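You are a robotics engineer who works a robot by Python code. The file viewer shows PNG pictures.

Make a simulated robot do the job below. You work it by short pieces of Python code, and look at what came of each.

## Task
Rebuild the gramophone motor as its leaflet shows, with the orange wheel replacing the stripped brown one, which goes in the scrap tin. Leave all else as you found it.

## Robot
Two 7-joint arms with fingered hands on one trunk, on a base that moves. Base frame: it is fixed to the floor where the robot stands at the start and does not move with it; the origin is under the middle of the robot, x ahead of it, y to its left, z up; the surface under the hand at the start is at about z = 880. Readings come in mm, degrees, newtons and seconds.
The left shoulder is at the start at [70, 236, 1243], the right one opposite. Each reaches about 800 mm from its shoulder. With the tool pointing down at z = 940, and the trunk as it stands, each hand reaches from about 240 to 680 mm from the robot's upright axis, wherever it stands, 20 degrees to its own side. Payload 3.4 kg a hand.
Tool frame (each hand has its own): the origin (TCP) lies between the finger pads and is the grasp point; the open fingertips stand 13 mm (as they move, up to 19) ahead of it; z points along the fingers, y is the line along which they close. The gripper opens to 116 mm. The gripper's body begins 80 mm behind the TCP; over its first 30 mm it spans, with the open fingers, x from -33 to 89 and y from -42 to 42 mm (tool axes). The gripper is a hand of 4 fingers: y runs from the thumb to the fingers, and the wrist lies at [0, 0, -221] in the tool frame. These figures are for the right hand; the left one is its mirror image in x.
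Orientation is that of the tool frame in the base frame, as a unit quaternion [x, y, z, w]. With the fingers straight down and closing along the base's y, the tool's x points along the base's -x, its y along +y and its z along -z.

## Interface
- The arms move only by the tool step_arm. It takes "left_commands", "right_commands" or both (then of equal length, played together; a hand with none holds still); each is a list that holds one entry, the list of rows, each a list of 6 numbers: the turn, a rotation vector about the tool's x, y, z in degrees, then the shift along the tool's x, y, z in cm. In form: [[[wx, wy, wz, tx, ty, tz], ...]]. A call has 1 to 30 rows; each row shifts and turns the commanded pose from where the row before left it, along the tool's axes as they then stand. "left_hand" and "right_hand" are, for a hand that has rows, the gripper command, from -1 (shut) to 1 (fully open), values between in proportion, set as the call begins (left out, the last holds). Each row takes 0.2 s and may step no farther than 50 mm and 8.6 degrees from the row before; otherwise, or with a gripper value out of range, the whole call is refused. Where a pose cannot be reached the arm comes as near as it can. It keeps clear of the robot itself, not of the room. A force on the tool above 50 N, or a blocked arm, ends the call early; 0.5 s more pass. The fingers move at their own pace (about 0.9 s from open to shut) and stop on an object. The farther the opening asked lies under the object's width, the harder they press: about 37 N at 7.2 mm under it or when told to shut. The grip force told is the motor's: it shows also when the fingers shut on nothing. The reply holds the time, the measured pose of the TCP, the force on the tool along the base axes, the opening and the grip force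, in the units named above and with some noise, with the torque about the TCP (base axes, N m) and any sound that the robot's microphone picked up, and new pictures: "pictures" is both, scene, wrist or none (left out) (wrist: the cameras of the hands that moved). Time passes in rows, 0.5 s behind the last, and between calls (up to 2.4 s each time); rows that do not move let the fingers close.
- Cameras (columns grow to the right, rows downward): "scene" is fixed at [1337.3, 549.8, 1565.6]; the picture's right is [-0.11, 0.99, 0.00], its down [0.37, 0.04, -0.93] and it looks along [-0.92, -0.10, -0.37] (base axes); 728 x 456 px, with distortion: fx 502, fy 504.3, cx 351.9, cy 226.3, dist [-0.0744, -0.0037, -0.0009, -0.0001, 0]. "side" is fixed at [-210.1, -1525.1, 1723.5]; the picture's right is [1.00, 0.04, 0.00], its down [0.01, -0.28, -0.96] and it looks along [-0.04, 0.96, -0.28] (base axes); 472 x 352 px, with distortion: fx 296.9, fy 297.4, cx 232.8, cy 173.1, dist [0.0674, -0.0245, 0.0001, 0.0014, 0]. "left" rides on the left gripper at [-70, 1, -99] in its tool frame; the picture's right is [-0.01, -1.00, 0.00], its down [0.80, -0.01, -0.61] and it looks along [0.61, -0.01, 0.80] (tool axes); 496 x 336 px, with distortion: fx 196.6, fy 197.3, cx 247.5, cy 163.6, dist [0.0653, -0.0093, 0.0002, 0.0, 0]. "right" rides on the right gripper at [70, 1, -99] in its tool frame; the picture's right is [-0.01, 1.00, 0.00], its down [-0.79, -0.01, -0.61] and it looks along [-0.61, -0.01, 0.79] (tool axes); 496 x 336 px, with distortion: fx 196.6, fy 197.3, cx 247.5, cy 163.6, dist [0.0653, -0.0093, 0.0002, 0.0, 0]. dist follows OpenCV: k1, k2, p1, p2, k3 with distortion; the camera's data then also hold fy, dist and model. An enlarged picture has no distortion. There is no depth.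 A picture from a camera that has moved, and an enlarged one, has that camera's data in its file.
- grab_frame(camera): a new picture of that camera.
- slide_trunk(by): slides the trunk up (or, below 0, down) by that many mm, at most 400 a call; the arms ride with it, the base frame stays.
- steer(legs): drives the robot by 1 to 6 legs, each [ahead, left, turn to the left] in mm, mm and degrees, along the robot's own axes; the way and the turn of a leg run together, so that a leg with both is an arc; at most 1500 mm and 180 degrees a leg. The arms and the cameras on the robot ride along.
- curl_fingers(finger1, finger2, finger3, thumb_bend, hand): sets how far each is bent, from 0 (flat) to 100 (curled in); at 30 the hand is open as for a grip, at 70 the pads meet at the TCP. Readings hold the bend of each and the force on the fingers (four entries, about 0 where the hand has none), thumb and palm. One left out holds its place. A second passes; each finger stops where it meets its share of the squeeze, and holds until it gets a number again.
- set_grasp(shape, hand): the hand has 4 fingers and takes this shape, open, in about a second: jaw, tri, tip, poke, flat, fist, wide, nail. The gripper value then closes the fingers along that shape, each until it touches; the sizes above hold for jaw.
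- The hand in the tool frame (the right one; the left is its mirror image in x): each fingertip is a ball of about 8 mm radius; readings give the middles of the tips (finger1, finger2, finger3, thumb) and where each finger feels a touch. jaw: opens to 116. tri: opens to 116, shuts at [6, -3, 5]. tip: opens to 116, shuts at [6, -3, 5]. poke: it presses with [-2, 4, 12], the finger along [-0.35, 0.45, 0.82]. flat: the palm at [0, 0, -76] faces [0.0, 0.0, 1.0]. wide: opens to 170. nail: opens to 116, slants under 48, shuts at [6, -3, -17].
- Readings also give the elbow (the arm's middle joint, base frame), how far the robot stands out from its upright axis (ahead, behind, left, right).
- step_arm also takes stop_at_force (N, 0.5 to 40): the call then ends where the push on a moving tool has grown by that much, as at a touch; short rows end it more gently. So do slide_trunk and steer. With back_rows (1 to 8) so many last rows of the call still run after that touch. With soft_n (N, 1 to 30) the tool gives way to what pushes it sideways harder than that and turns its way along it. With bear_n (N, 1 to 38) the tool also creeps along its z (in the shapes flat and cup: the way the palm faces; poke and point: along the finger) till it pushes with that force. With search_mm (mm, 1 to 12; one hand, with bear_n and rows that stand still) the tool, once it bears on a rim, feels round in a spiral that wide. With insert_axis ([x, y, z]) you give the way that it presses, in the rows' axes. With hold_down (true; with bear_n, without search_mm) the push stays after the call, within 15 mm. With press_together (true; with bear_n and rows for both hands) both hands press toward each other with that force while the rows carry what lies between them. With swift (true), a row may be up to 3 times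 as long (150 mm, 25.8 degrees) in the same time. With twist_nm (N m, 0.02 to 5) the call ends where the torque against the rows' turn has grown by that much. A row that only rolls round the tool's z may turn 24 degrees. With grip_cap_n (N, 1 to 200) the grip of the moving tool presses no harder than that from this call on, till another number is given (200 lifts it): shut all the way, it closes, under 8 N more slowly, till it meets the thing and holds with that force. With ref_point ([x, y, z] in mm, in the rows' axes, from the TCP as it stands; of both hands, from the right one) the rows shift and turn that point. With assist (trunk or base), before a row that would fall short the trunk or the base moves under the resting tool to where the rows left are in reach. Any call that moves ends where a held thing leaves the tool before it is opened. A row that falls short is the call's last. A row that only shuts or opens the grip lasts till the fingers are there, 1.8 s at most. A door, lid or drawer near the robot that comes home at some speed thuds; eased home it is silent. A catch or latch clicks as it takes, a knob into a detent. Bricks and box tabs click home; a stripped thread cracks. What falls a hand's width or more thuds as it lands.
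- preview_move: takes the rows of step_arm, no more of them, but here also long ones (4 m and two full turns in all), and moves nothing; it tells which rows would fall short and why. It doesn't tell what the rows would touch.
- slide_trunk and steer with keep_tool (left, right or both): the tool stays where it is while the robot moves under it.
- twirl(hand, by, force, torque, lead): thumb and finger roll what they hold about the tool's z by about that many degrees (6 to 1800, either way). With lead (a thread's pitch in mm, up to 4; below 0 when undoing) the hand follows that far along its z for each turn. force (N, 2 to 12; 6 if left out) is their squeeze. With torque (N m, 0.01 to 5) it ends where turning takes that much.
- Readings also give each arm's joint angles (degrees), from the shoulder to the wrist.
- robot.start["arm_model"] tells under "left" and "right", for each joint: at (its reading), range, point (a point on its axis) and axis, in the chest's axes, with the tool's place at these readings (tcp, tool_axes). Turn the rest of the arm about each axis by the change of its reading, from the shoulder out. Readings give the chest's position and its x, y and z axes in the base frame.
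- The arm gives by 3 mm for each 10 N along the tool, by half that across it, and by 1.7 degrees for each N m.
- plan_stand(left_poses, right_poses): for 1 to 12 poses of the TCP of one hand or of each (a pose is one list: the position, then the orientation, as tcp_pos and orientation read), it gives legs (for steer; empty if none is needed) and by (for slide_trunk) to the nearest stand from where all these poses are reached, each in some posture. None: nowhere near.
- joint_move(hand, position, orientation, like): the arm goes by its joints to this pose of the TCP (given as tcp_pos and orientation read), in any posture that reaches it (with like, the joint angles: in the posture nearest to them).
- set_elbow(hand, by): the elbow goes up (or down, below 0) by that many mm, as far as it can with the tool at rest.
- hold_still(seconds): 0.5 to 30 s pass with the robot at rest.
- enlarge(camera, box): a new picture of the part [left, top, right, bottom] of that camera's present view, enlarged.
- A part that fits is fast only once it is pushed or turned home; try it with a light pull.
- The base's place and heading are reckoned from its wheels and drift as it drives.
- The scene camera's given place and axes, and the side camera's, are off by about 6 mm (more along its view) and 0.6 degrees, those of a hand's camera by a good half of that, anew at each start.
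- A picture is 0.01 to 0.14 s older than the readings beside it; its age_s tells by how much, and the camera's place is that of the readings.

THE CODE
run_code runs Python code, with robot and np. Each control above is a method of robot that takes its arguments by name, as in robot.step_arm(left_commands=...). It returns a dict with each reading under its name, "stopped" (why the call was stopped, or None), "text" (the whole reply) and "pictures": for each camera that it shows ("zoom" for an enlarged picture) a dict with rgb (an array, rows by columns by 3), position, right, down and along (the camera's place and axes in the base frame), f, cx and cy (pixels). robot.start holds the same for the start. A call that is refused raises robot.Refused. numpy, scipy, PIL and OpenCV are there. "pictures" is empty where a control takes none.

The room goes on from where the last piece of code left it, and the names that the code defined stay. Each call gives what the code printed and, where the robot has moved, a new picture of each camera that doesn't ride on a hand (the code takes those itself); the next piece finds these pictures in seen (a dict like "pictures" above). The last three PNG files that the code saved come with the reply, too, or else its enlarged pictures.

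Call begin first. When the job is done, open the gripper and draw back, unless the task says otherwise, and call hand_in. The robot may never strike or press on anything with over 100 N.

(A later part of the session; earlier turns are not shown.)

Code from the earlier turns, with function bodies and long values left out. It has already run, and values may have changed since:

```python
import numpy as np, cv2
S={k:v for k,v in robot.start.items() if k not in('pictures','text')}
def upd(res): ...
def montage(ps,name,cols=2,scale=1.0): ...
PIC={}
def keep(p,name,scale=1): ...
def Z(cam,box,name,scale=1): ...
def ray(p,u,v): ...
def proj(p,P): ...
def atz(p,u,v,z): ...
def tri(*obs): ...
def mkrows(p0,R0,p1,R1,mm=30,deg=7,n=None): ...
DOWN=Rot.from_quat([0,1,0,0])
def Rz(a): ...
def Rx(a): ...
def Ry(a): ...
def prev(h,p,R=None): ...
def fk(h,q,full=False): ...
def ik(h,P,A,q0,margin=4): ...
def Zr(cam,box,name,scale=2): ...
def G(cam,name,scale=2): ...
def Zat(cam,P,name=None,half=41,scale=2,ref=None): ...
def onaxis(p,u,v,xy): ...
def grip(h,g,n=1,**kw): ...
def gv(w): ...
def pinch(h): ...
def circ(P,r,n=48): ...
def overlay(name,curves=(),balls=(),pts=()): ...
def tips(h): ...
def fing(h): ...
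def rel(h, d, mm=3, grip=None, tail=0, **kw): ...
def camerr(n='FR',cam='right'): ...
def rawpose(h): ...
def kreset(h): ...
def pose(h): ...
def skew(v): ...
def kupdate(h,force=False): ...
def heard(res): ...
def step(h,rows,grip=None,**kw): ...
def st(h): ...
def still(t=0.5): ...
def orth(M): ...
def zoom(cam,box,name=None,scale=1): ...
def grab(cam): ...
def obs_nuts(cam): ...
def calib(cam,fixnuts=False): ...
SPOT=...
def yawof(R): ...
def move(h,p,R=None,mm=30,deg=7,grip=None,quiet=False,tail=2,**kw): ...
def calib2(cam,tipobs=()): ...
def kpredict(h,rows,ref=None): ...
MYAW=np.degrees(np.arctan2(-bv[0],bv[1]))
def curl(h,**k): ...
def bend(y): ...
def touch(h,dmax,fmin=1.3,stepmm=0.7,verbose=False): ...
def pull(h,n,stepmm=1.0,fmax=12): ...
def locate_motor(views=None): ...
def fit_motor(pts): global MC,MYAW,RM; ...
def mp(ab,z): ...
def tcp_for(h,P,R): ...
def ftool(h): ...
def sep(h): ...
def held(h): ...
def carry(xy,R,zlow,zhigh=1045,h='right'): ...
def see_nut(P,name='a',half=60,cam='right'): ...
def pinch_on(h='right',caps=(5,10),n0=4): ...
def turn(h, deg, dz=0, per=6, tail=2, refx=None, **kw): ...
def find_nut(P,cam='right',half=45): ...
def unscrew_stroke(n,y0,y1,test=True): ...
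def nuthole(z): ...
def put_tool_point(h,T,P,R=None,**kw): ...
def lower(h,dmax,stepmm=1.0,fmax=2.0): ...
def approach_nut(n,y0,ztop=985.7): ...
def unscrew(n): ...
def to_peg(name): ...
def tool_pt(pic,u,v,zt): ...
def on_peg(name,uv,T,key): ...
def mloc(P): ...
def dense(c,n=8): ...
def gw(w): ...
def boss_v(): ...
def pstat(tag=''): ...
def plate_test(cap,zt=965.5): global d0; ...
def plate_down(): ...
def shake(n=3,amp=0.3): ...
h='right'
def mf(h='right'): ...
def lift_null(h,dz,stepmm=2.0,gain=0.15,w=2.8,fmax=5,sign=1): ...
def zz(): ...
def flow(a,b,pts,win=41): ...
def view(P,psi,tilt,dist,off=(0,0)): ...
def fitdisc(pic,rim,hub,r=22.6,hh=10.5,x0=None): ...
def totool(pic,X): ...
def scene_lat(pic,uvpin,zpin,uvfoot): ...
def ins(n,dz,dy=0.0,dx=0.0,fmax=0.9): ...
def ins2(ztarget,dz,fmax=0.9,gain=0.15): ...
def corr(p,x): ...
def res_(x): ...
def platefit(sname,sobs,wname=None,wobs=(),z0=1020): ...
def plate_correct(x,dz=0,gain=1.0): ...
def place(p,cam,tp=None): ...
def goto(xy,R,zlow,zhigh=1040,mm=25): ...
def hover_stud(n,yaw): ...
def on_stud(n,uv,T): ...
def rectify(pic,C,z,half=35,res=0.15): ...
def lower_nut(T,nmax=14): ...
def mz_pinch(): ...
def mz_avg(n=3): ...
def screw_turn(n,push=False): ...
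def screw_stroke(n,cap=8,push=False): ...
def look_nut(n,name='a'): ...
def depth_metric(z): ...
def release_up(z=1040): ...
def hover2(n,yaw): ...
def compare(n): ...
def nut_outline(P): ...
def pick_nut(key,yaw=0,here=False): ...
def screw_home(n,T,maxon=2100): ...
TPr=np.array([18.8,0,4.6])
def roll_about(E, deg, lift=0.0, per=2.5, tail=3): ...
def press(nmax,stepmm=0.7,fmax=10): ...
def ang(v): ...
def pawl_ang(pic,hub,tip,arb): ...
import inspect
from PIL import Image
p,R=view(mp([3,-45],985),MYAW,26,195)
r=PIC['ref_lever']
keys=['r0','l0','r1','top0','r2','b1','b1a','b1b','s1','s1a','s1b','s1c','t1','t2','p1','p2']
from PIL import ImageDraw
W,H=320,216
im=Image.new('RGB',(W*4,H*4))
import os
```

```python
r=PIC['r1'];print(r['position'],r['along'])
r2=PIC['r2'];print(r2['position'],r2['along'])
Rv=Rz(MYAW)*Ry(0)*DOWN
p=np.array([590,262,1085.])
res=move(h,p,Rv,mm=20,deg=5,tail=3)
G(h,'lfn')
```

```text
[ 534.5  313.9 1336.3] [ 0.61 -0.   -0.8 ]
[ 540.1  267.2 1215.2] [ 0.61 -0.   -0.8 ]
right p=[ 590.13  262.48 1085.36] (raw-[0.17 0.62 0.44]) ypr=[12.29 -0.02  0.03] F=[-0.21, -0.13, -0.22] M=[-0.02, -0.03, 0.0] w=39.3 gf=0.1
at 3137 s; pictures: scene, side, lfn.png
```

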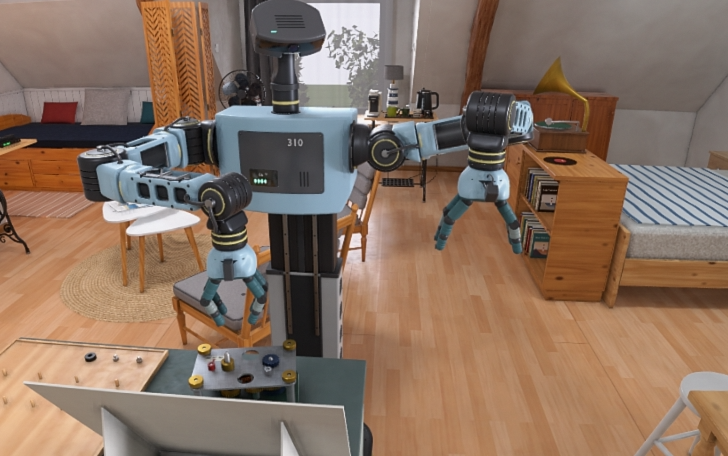

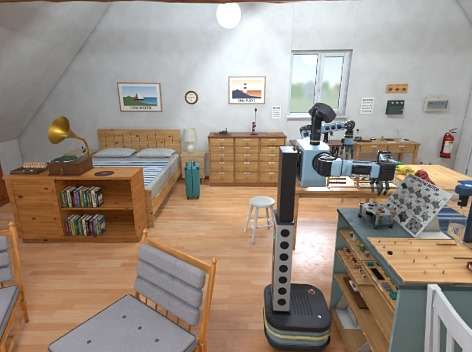

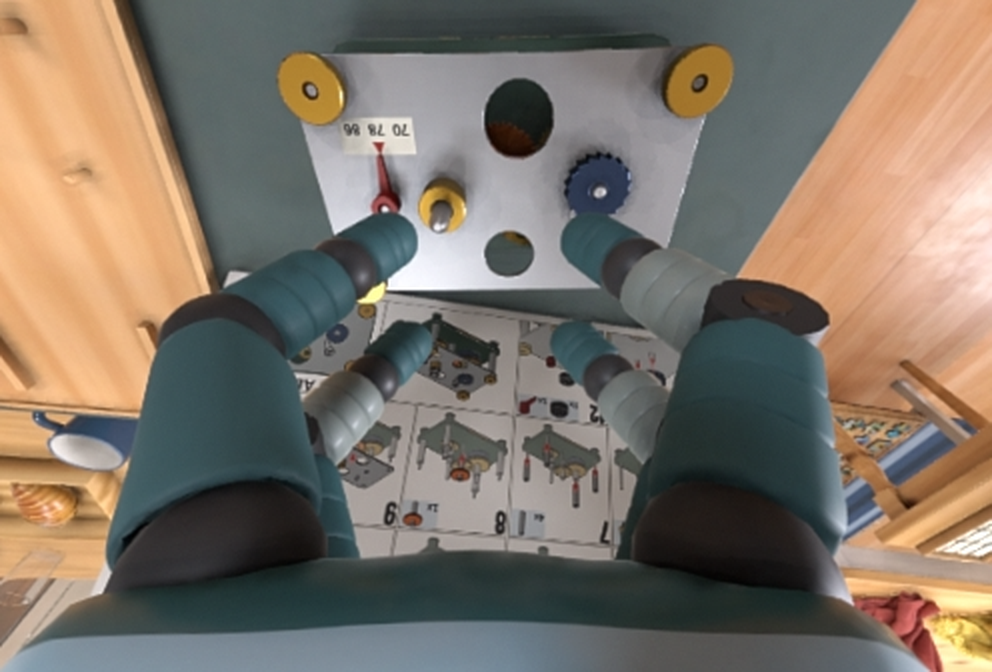

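```python
Rv=Rz(0)*DOWN
res=move(h,[600,190,1085.],Rv,mm=20,deg=5,grip=1,tail=3)
g=grab(h)
z=Z(h,[175,128,325,229],'lfa',scale=2)
Image.fromarray(PIC['lfa']['rgb'][::-1,::-1]).resize((1240,830),Image.BICUBIC).save('lfa.png')
res=move(h,[600,355,1085.],Rv,mm=20,deg=5,tail=3)
z=Z(h,[175,128,325,229],'lfb',scale=2)
Image.fromarray(PIC['lfb']['rgb'][::-1,::-1]).resize((1240,830),Image.BICUBIC).save('lfb.png')
```

```text
right p=[ 599.6   190.71 1084.67] (raw-[-0.4   0.79 -0.37]) ypr=[-0.02 -0.04  0.  ] F=[0.05, -0.29, -0.36] M=[-0.01, 0.01, -0.02] w=116.2 gf=0.0
right p=[ 599.27  355.07 1084.71] (raw-[-0.27  0.03 -0.11]) ypr=[ 0.01 -0.   -0.  ] F=[0.42, 0.03, -0.6] M=[-0.03, 0.01, -0.02] w=116.2 gf=0.1
at 3141 s; pictures: scene, side, lfa.png, lfb.png
```

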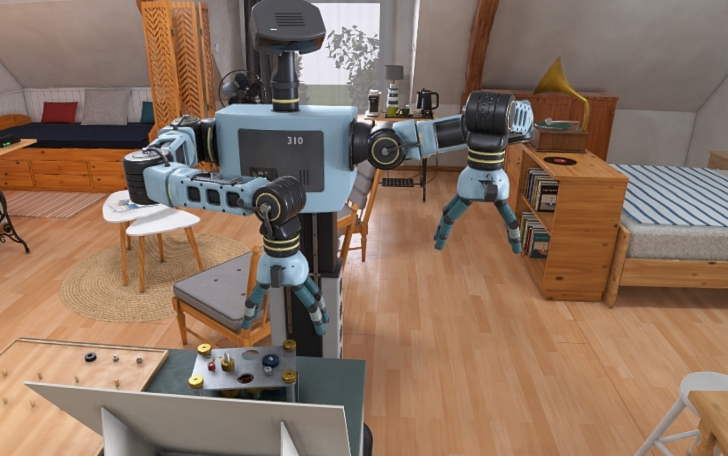

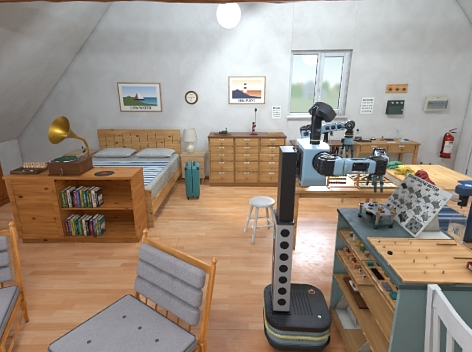

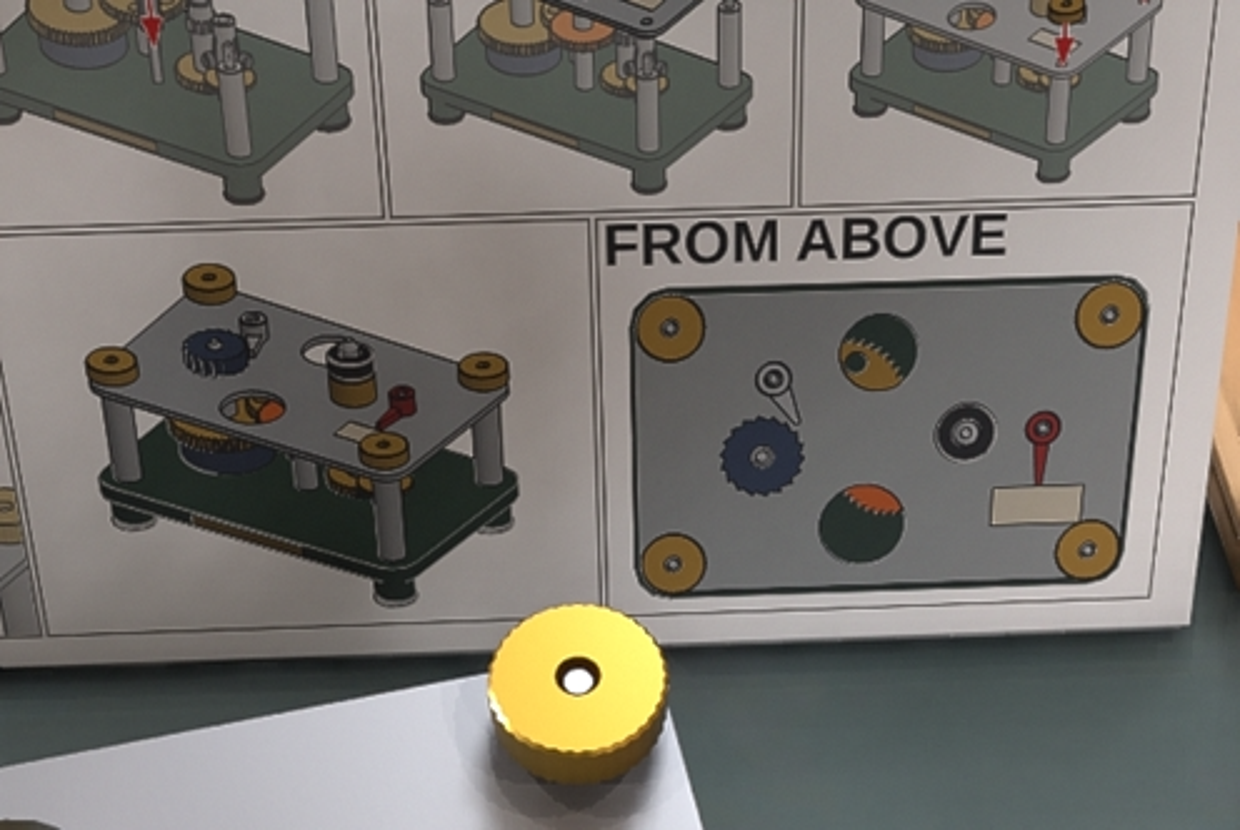

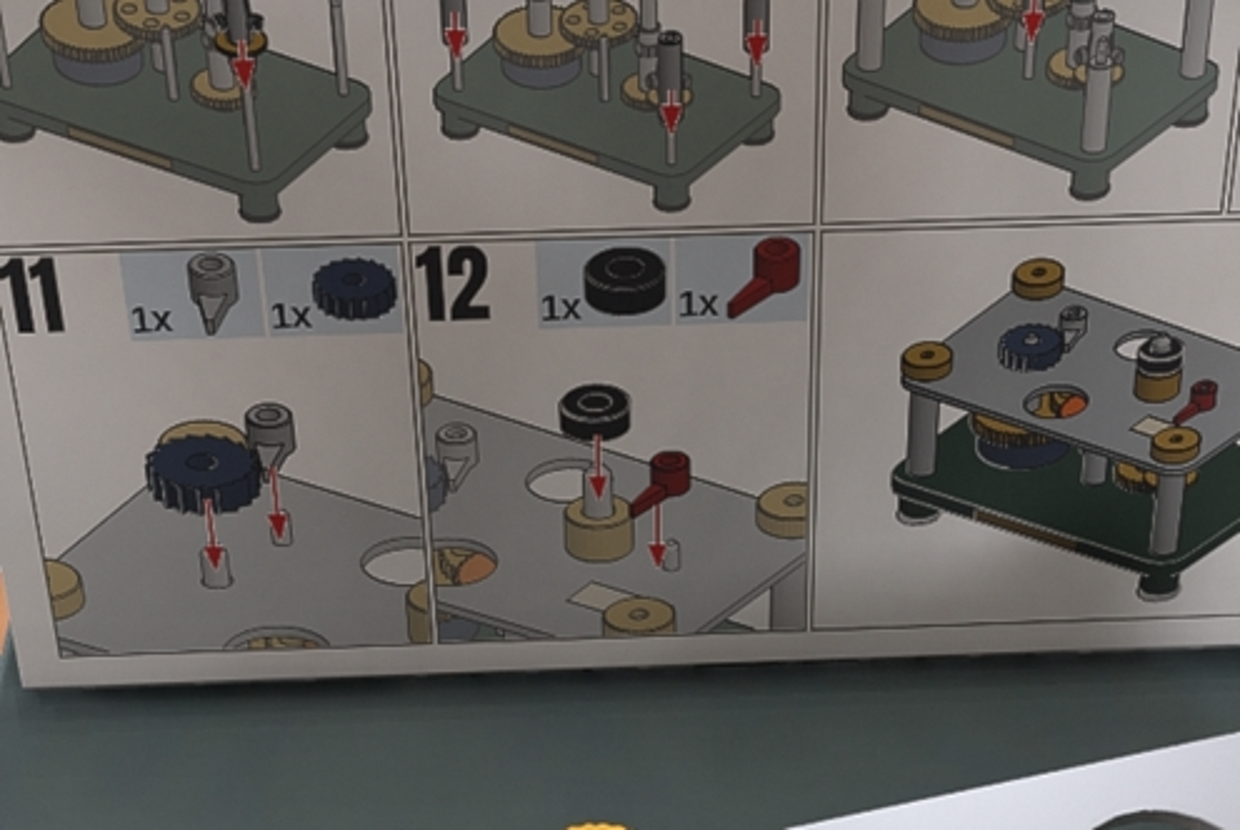

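```python
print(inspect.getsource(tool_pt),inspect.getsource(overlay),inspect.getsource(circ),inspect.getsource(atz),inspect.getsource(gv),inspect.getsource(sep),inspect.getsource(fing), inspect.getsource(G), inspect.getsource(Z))
Rc=Rz(-10)*Ry(-3)*DOWN
C=np.array([*SPOT['collar'],899.])
res=move(h,[540,150,1085],Rc,mm=25,deg=5,grip=gv(40),tail=0,quiet=True); assert not res['stopped']
res=put_tool_point(h,TPr,[C[0],C[1],1060],Rc,mm=25,tail=0,quiet=True); assert not res['stopped']
res=put_tool_point(h,TPr,[C[0],C[1],945],Rc,mm=15,tail=3); assert not res['stopped']
G(h,'c0')
z=Zat(h,C,'c1',half=42,scale=2)
```

```text
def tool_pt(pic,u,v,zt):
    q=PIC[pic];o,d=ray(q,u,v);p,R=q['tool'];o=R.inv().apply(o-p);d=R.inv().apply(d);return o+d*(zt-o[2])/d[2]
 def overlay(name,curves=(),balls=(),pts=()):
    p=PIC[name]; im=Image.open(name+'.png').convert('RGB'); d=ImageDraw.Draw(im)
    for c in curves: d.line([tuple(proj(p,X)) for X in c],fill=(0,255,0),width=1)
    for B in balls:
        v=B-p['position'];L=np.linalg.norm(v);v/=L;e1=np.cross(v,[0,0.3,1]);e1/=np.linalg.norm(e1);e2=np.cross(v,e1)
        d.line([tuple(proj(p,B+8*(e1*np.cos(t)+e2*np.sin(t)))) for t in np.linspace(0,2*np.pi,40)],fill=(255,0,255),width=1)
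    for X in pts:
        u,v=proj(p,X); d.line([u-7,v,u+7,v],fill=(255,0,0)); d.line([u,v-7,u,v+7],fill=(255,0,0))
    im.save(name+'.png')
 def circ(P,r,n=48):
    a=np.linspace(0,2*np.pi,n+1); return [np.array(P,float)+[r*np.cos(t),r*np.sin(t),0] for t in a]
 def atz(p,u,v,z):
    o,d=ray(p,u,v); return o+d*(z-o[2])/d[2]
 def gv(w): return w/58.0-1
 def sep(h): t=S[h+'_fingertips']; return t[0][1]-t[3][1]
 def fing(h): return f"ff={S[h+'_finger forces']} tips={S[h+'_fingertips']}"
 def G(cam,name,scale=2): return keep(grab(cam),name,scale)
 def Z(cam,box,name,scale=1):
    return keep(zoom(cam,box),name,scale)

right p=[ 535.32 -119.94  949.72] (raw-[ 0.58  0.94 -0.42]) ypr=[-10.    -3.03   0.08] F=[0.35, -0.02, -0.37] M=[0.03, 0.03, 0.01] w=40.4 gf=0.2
at 3150 s; pictures: scene, side, c0.png, c1.png
```

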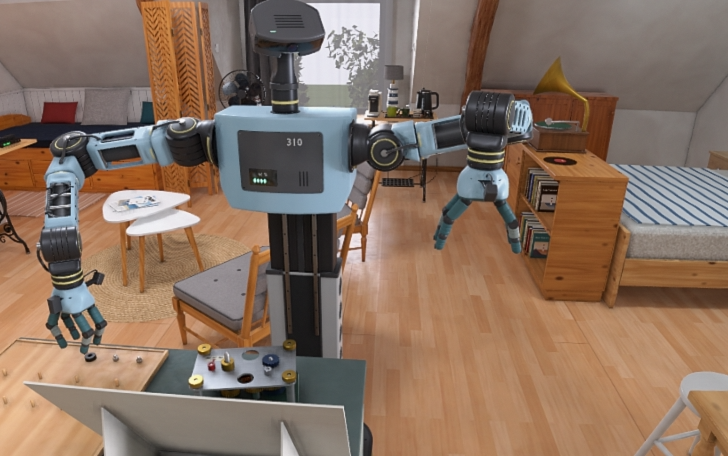

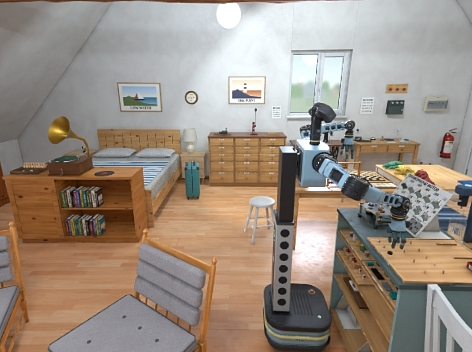

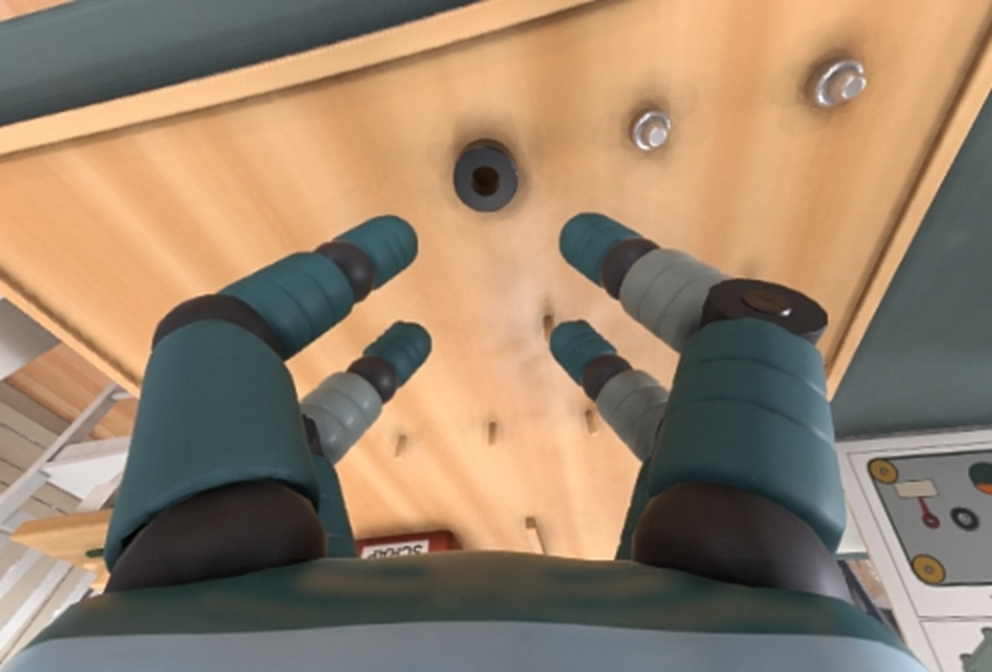

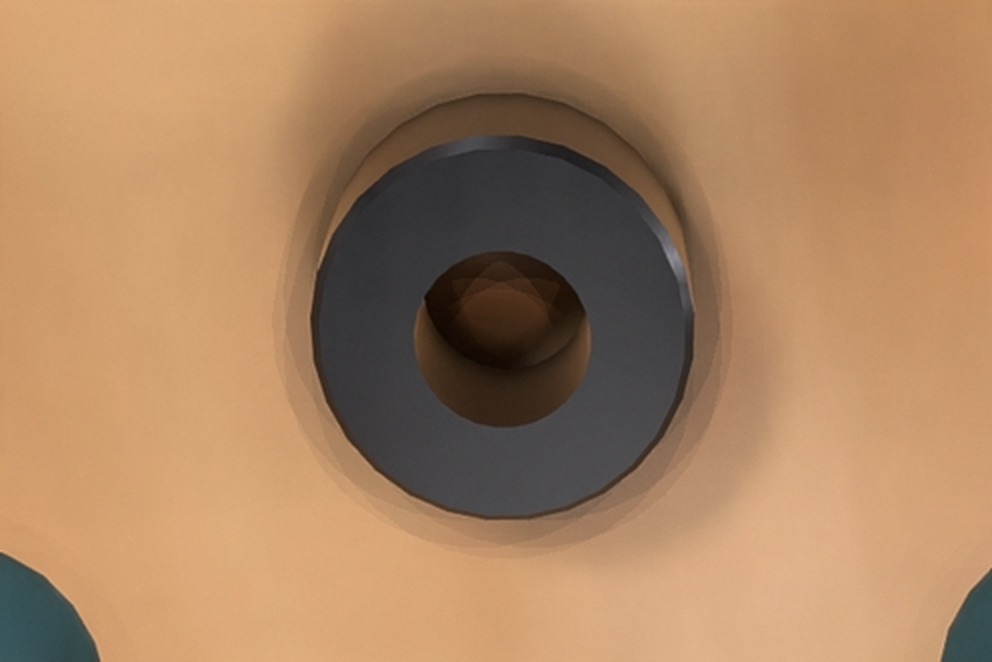

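```python
C1=atz(PIC['c1'],503,339,899.);print(C1, 'peg',atz(PIC['c0'],547,317,889.7))
print(np.linalg.norm(atz(PIC['c1'],311,322,898.3)-atz(PIC['c1'],694,322,898.3)))
grip(h,gv(36),2)
res=put_tool_point(h,TPr,[C1[0],C1[1],912],Rc,mm=6,tail=3); assert not res['stopped']
print(fing(h))
z=Zat(h,C1,'c2',half=48,scale=2)
```

```text
[ 516.81 -118.58  899.  ] peg [ 591.94 -102.68  889.7 ]
23.877959374346165
right p=[ 535.21 -121.62  917.67] (raw-[0.19 0.22 0.13]) ypr=[-10.    -3.01   0.01] F=[0.05, 0.07, -0.38] M=[0.0, -0.01, -0.01] w=35.7 gf=0.0
ff=[0.0, 0.1, 0.0, 0.0, 0.0, 0.0] tips=[[18.5, 26.0, 3.5], [-18.6, 26.6, 3.9], [-18.7, -25.0, 3.8], [18.2, -25.7, 5.2]]
at 3152 s; pictures: scene, side, c2.png
```

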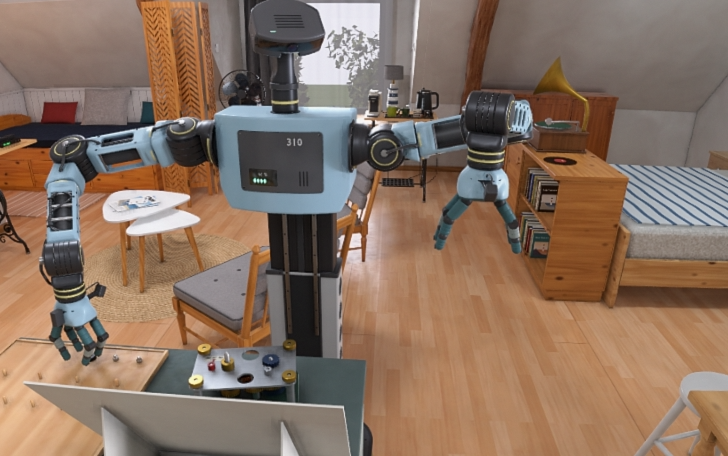

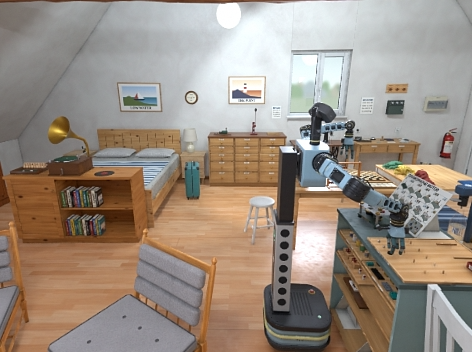

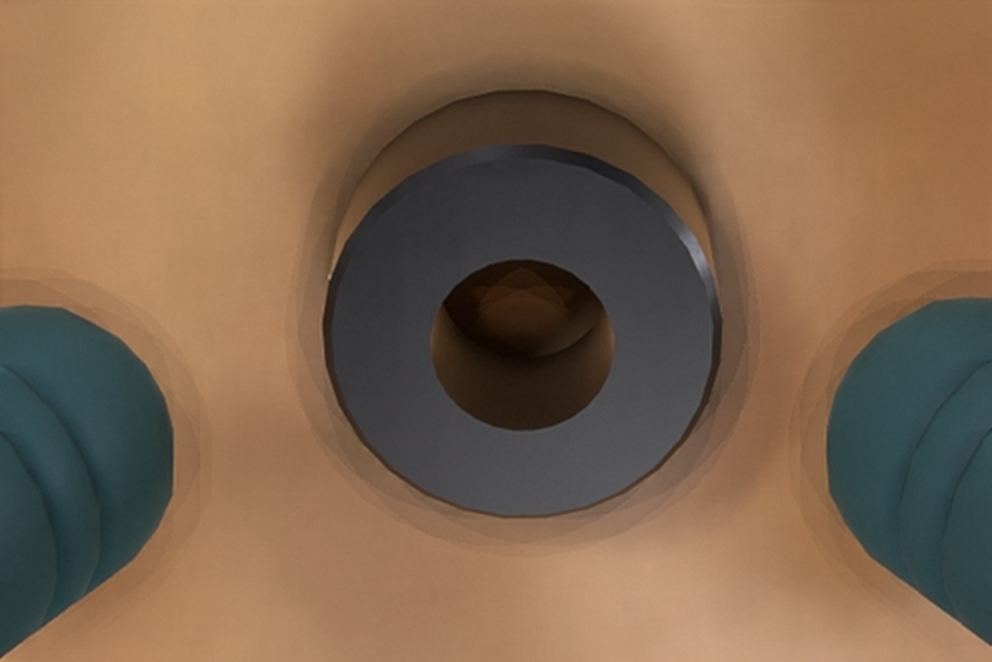

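```python
C2=atz(PIC['c2'],522,345,899.);print(C2)
grip(h,gv(29),4);print(fing(h))
still(h,0.6) if False else None
for i in range(3):
    grip(h,gv(29),2);print(S['right_fingertips'])
```

```text
[ 518.05 -117.5   899.  ]
ff=[0.1, 0.1, 0.0, 0.1, 0.0, 0.0] tips=[[19.5, 22.4, 5.3], [-19.1, 22.6, 4.4], [-18.9, -22.2, 5.0], [17.5, -23.4, 4.5]]
[[19.5, 22.4, 5.3], [-19.1, 22.6, 4.4], [-18.9, -22.2, 5.0], [17.5, -23.4, 4.5]]
[[19.5, 22.4, 5.3], [-19.1, 22.6, 4.4], [-18.9, -22.2, 5.0], [17.5, -23.4, 4.5]]
[[19.5, 22.4, 5.3], [-19.1, 22.6, 4.4], [-18.9, -22.2, 5.0], [17.5, -23.4, 4.5]]
at 3155 s; pictures: scene, side
```

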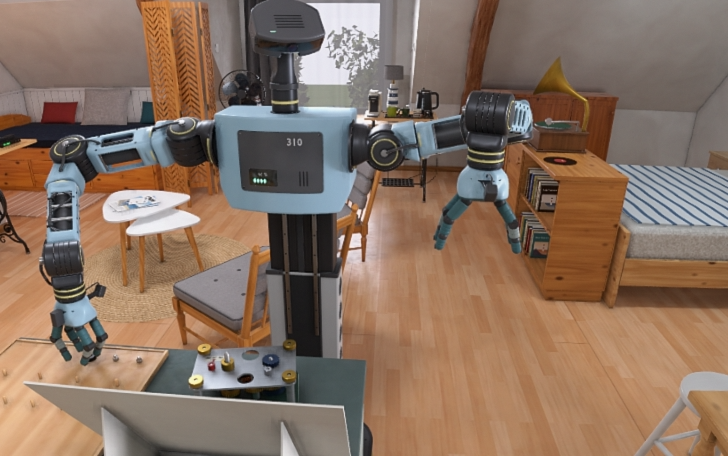

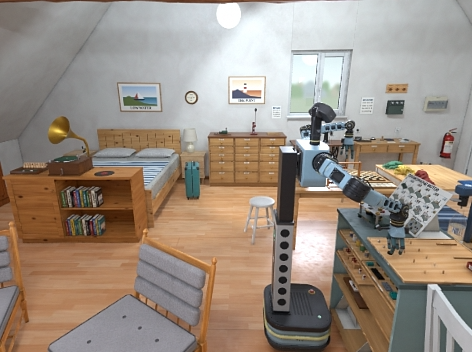

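```python
res=put_tool_point(h,TPr,[C2[0],C2[1],910],Rc,mm=2,tail=3); assert not res['stopped']
res=put_tool_point(h,TPr,[C2[0],C2[1],902],Rc,mm=2,tail=3); assert not res['stopped']
print(mf())
touch(h,6,fmin=1.3,stepmm=0.5,verbose=True)
p,R=pose(h);print(p+R.apply(TPr))
z=Zat(h,C2,'c3',half=48,scale=2)
```

```text
right p=[ 535.58 -120.81  915.83] (raw-[-1.58 -0.19  0.57]) ypr=[-10.    -2.96  -0.01] F=[0.25, 0.26, 0.01] M=[0.01, -0.01, 0.01] w=29.6 gf=0.0
right p=[ 536.25 -121.25  907.4 ] (raw-[-0.15 -1.45 -0.5 ]) ypr=[-10.    -3.    -0.03] F=[0.13, 0.18, -0.28] M=[0.01, -0.01, 0.01] w=29.6 gf=0.2
[ 0.13  0.18 -0.28]
906.9 [-0.24, -0.1, 0.07]
906.2 [-0.19, 0.34, -0.16]
905.6 [0.13, 0.24, 0.33]
905.1 [-0.15, 0.21, -0.08]
904.4 [0.08, -0.06, 0.37]
903.9 [-0.26, -0.02, 0.17]
903.5 [-0.44, 0.04, 1.23]
903.1 [0.23, -0.02, 1.91]
touch right p=[ 535.53 -121.45  903.1 ] (raw-[-0.23  0.15  1.6 ]) ypr=[-10.    -2.96  -0.05] F=[0.23, -0.02, 1.91] M=[0.06, 0.05, 0.02] w=30.7 gf=0.1
[ 517.28 -118.24  897.54]
at 3166 s; pictures: scene, side, c3.png
```

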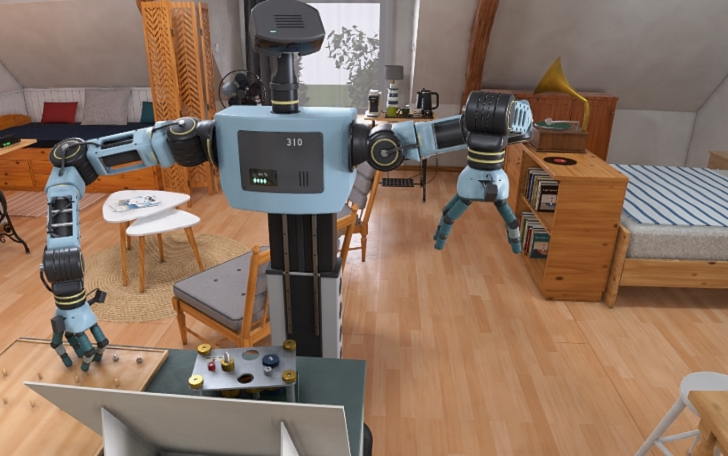

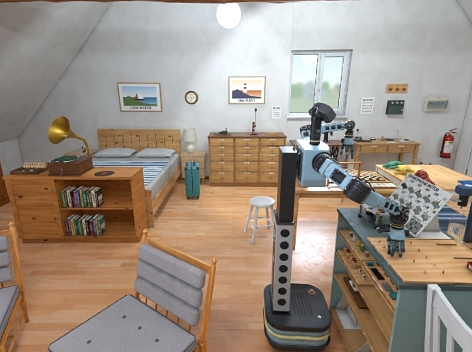

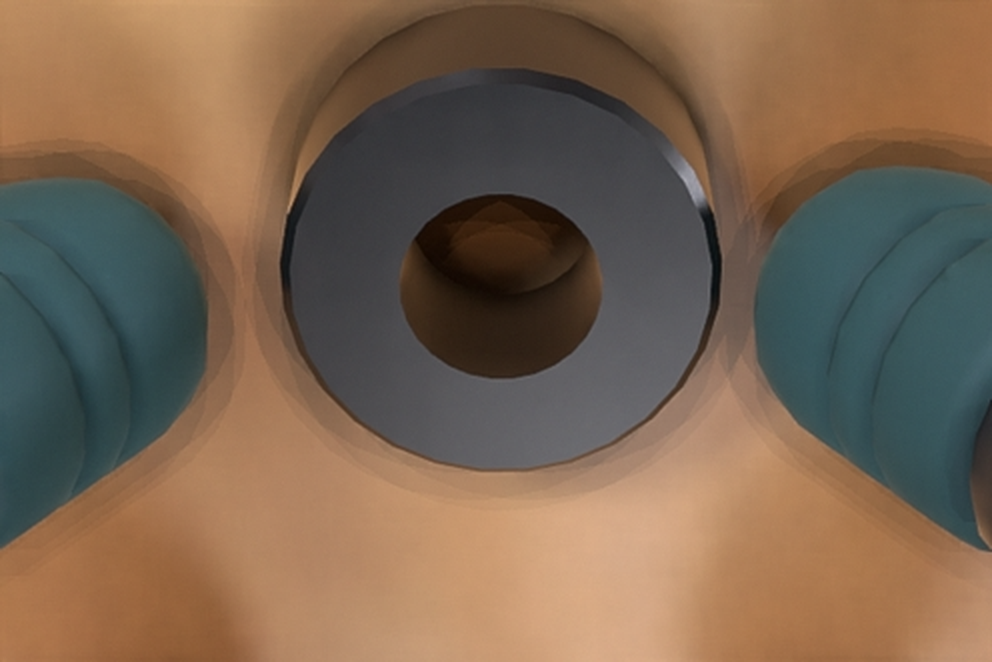

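```python
cc=tool_pt('c3',501,287,3.6);bl=tool_pt('c3',207,318,4.6);br=tool_pt('c3',756,306,4.6)
print(cc,bl,br)
d=cc-(bl+br)/2;d[2]=0;print(d)
p,R=pose(h);db=R.apply(d);db[2]=0
rel(h,[0,0,1.5],tail=1);rel(h,db,mm=1,tail=3)
touch(h,3,fmin=1.3,stepmm=0.5,verbose=True)
z=Zat(h,C2,'c4',half=48,scale=2)
```

```text
[20.24  1.14  3.6 ] [ 18.15 -15.11   4.6 ] [18.5 15.1  4.6]
[1.91 1.14 0.  ]
904.2 [0.4, -0.46, 0.81]
903.7 [0.27, -0.31, 1.46]
touch right p=[ 534.29 -119.89  903.7 ] (raw-[1.01 0.19 0.3 ]) ypr=[-10.    -2.97  -0.05] F=[0.27, -0.31, 1.46] M=[0.03, 0.0, -0.01] w=30.0 gf=0.0
at 3169 s; pictures: scene, side, c4.png
```

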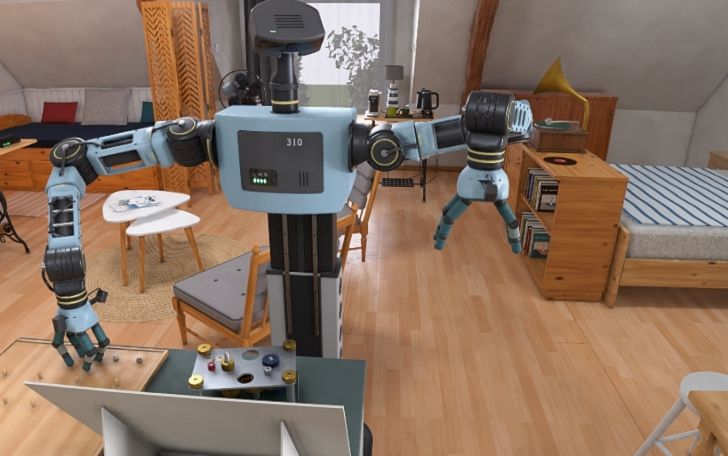

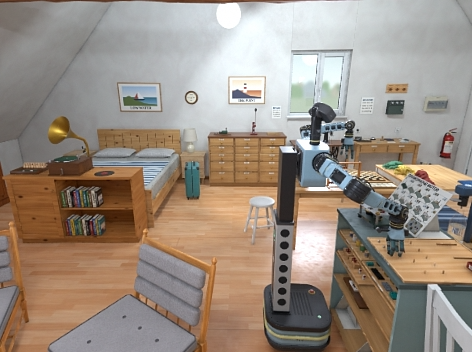

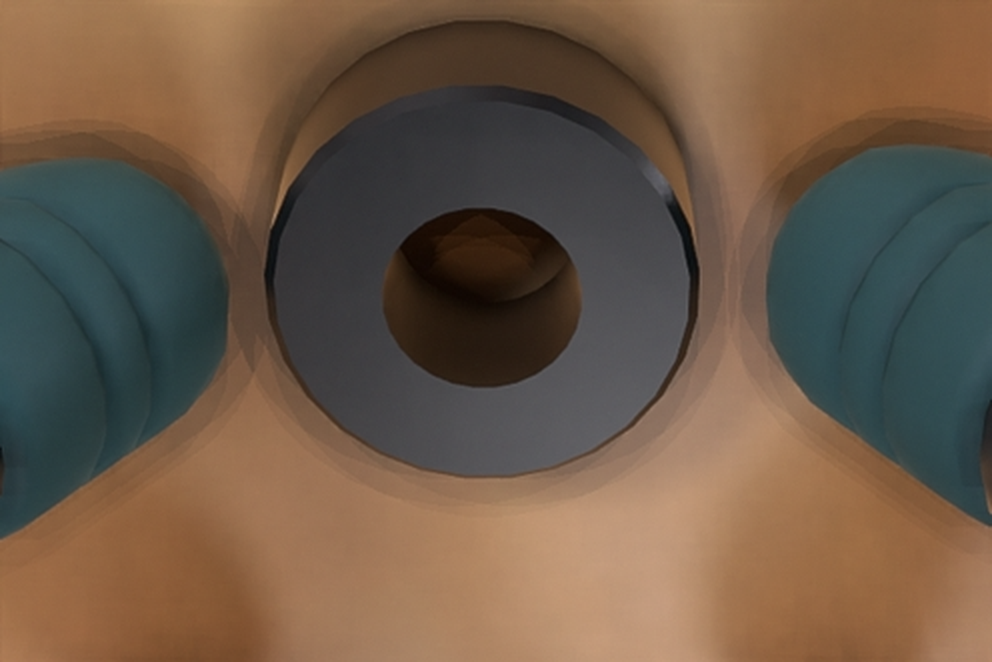

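```python
p,R=pose(h)
rel(h,R.apply([0,-0.5,0])+[0,0,-0.3],tail=2);print(mf())
pinch_on(h,caps=(4,5),n0=6)
print(mf(),S['right_grip_width'])
z=Zat(h,C2,'c5',half=48,scale=2)
for i in range(3):
    res=rel(h,[0,0,1.5],mm=1,tail=2);print(mf(),S['right_grip_width'],S['right_finger forces'],res['stopped'])
z=Zat(h,pose(h)[0]+pose(h)[1].apply(TPr),'c6',half=48,scale=2)
```

```text
[-0.14 -0.13  2.85]
pinch: Ftool [-0.01  1.33 -2.46] gf 5.4 sep 34.6 [7.2, 0.1, 0.0, 0.1, 4.7, 0.1] [[19.7, 16.2, 8.2], None, None, [19.5, -10.2, 5.1]]
[0.12 1.33 2.46] 12.7
[ 0.07  0.08 -0.41] 13.1 [4.8, 0.0, 0.0, 0.0, 4.9, 0.0] None
[ 0.28 -0.15 -0.35] 13.1 [4.9, 0.0, 0.0, 0.0, 5.0, 0.0] None
[ 0.15  0.14 -0.11] 13.1 [4.9, 0.0, 0.0, 0.0, 4.8, 0.1] None
at 3175 s; pictures: scene, side, c5.png, c6.png
```

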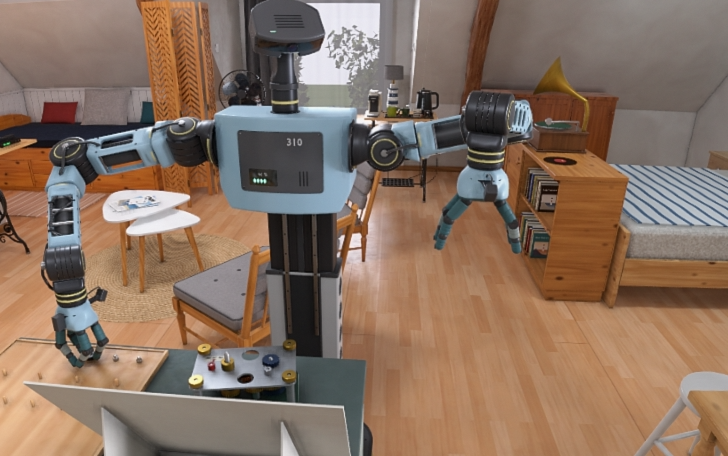

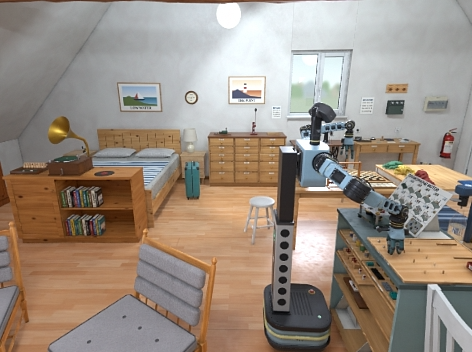

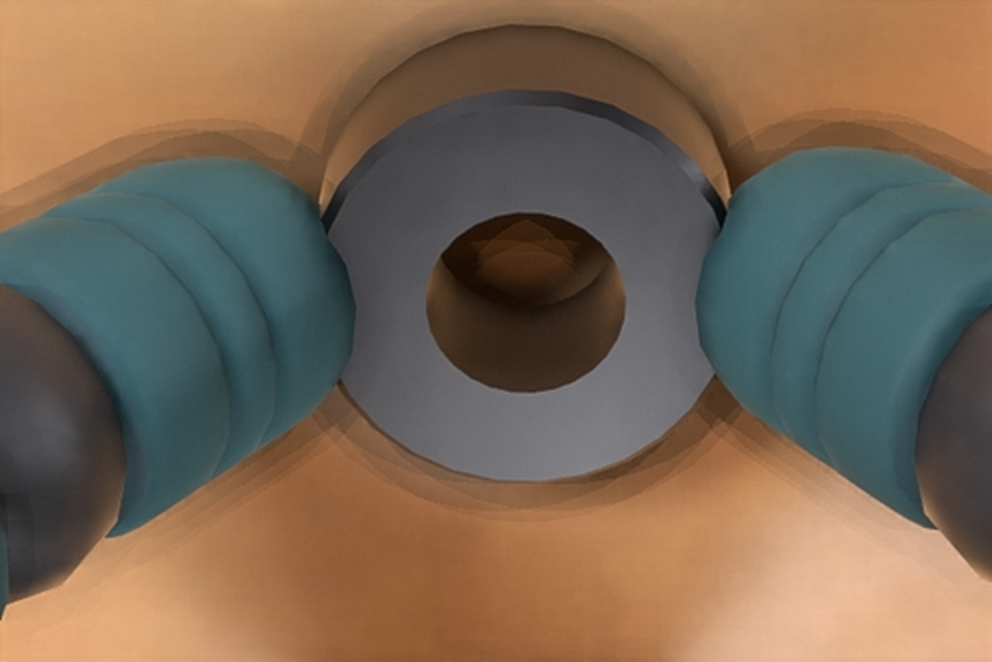

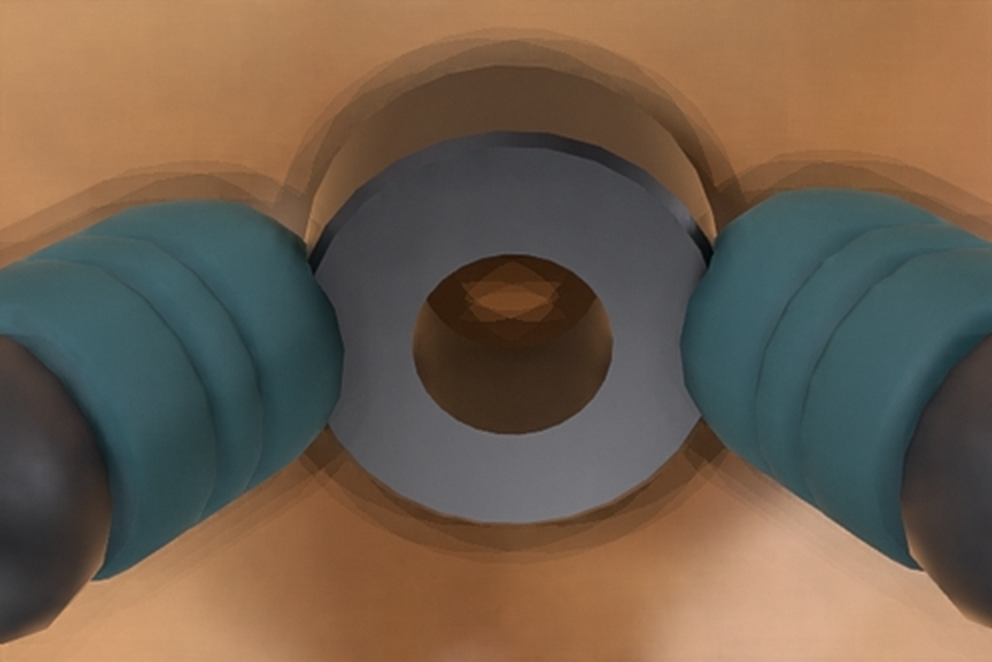

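```python
c6=tool_pt('c6',513,344,4.0);print(c6)
res=rel(h,[0,0,5],mm=1.5,tail=2)
res=upd(robot.hold_still(seconds=8));print(S['right_grip_width'],S['right_finger forces'],S.get('right_touch'),S['right_fingertips'])
z=Zat(h,pose(h)[0]+pose(h)[1].apply(TPr),'c7',half=48,scale=2)
Zat('scene',np.array([517,-118,905.]),'c',half=30,scale=1.2)
```

```text
[17.92  1.19  4.  ]
12.8 [4.9, 0.1, 0.1, 0.0, 5.0, 0.0] [[17.4, 12.1, 4.8], None, None, [18.9, -11.0, 4.3]] [[19.0, 16.7, 3.7], [-19.2, 6.5, 3.9], [-19.5, -5.5, 4.1], [18.0, -16.6, 5.4]]
at 3185 s; pictures: scene, side, c7.png, c.png
```

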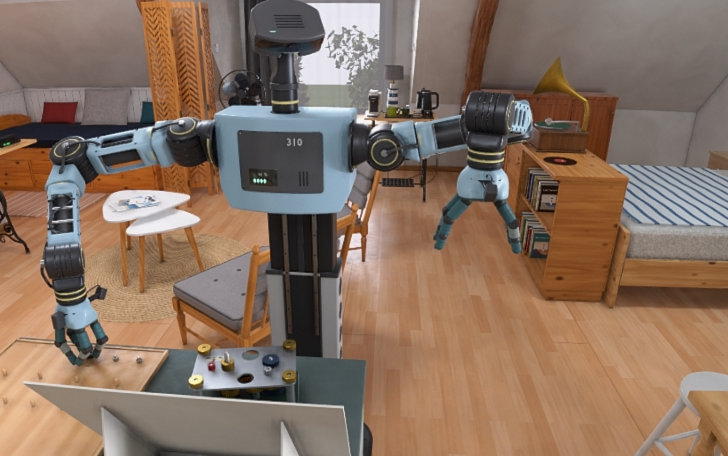

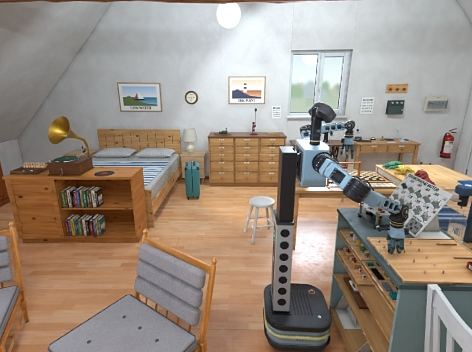

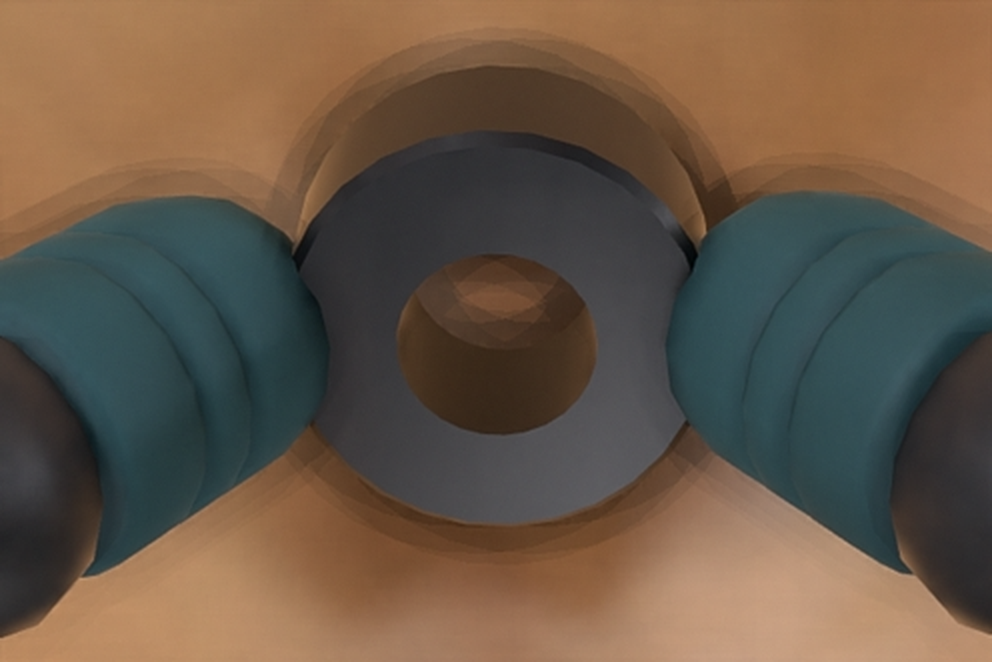

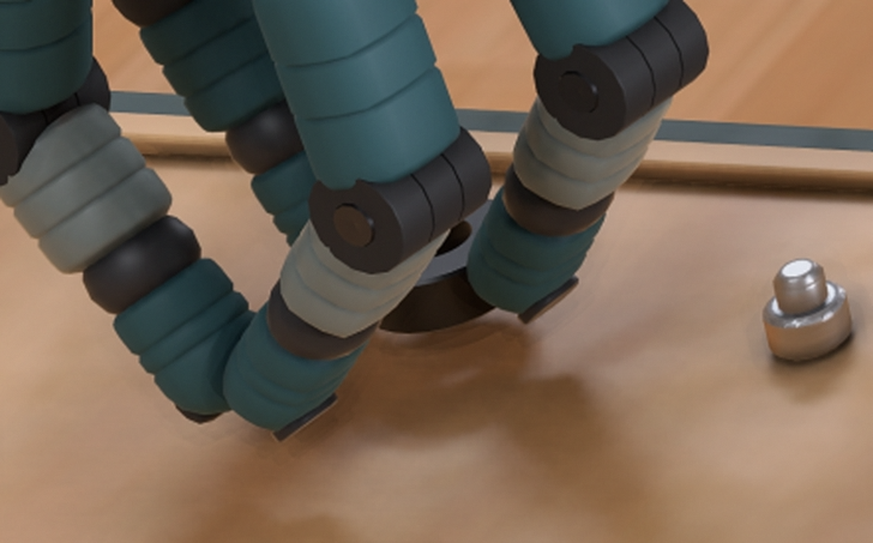

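```python
SP=mp([3,-31.3],1008.5);print(SP)
p,R=pose(h)
res=rel(h,[0,0,25],mm=4);assert not res['stopped']
res=move(h,[p[0],p[1]+10,1045],Rc,mm=9,tail=1);assert not res['stopped']
print(S['right_finger forces'],S['right_grip_width'])
u=Rz(-10).apply([1,0,0])
res=put_tool_point(h,TPr,np.array([SP[0],SP[1],1038])+u*16,Rc,mm=13,tail=3);assert not res['stopped']
print(S['right_finger forces'],S['right_grip_width'])
G(h,'c8')
z=Zat(h,SP,'c9',half=48,scale=2)
```

```text
[ 603.36  240.11 1008.5 ]
right p=[ 534.52 -109.79 1044.74] (raw-[ 0.08 -0.11 -0.24]) ypr=[-10.    -2.99   0.01] F=[0.3, 1.0, -1.0] M=[-0.04, 0.01, -0.01] w=12.6 gf=5.2
[4.5, 0.0, 0.0, 0.0, 4.5, 0.0] 12.6
right p=[ 639.18  232.9  1044.07] (raw-[ 0.02  0.1  -0.07]) ypr=[-10.12  -2.99   0.07] F=[-0.07, -0.05, 0.33] M=[0.0, -0.04, 0.02] w=12.6 gf=5.1
[4.5, 0.0, 0.0, 0.0, 4.5, 0.0] 12.6
at 3197 s; pictures: scene, side, c8.png, c9.png
```

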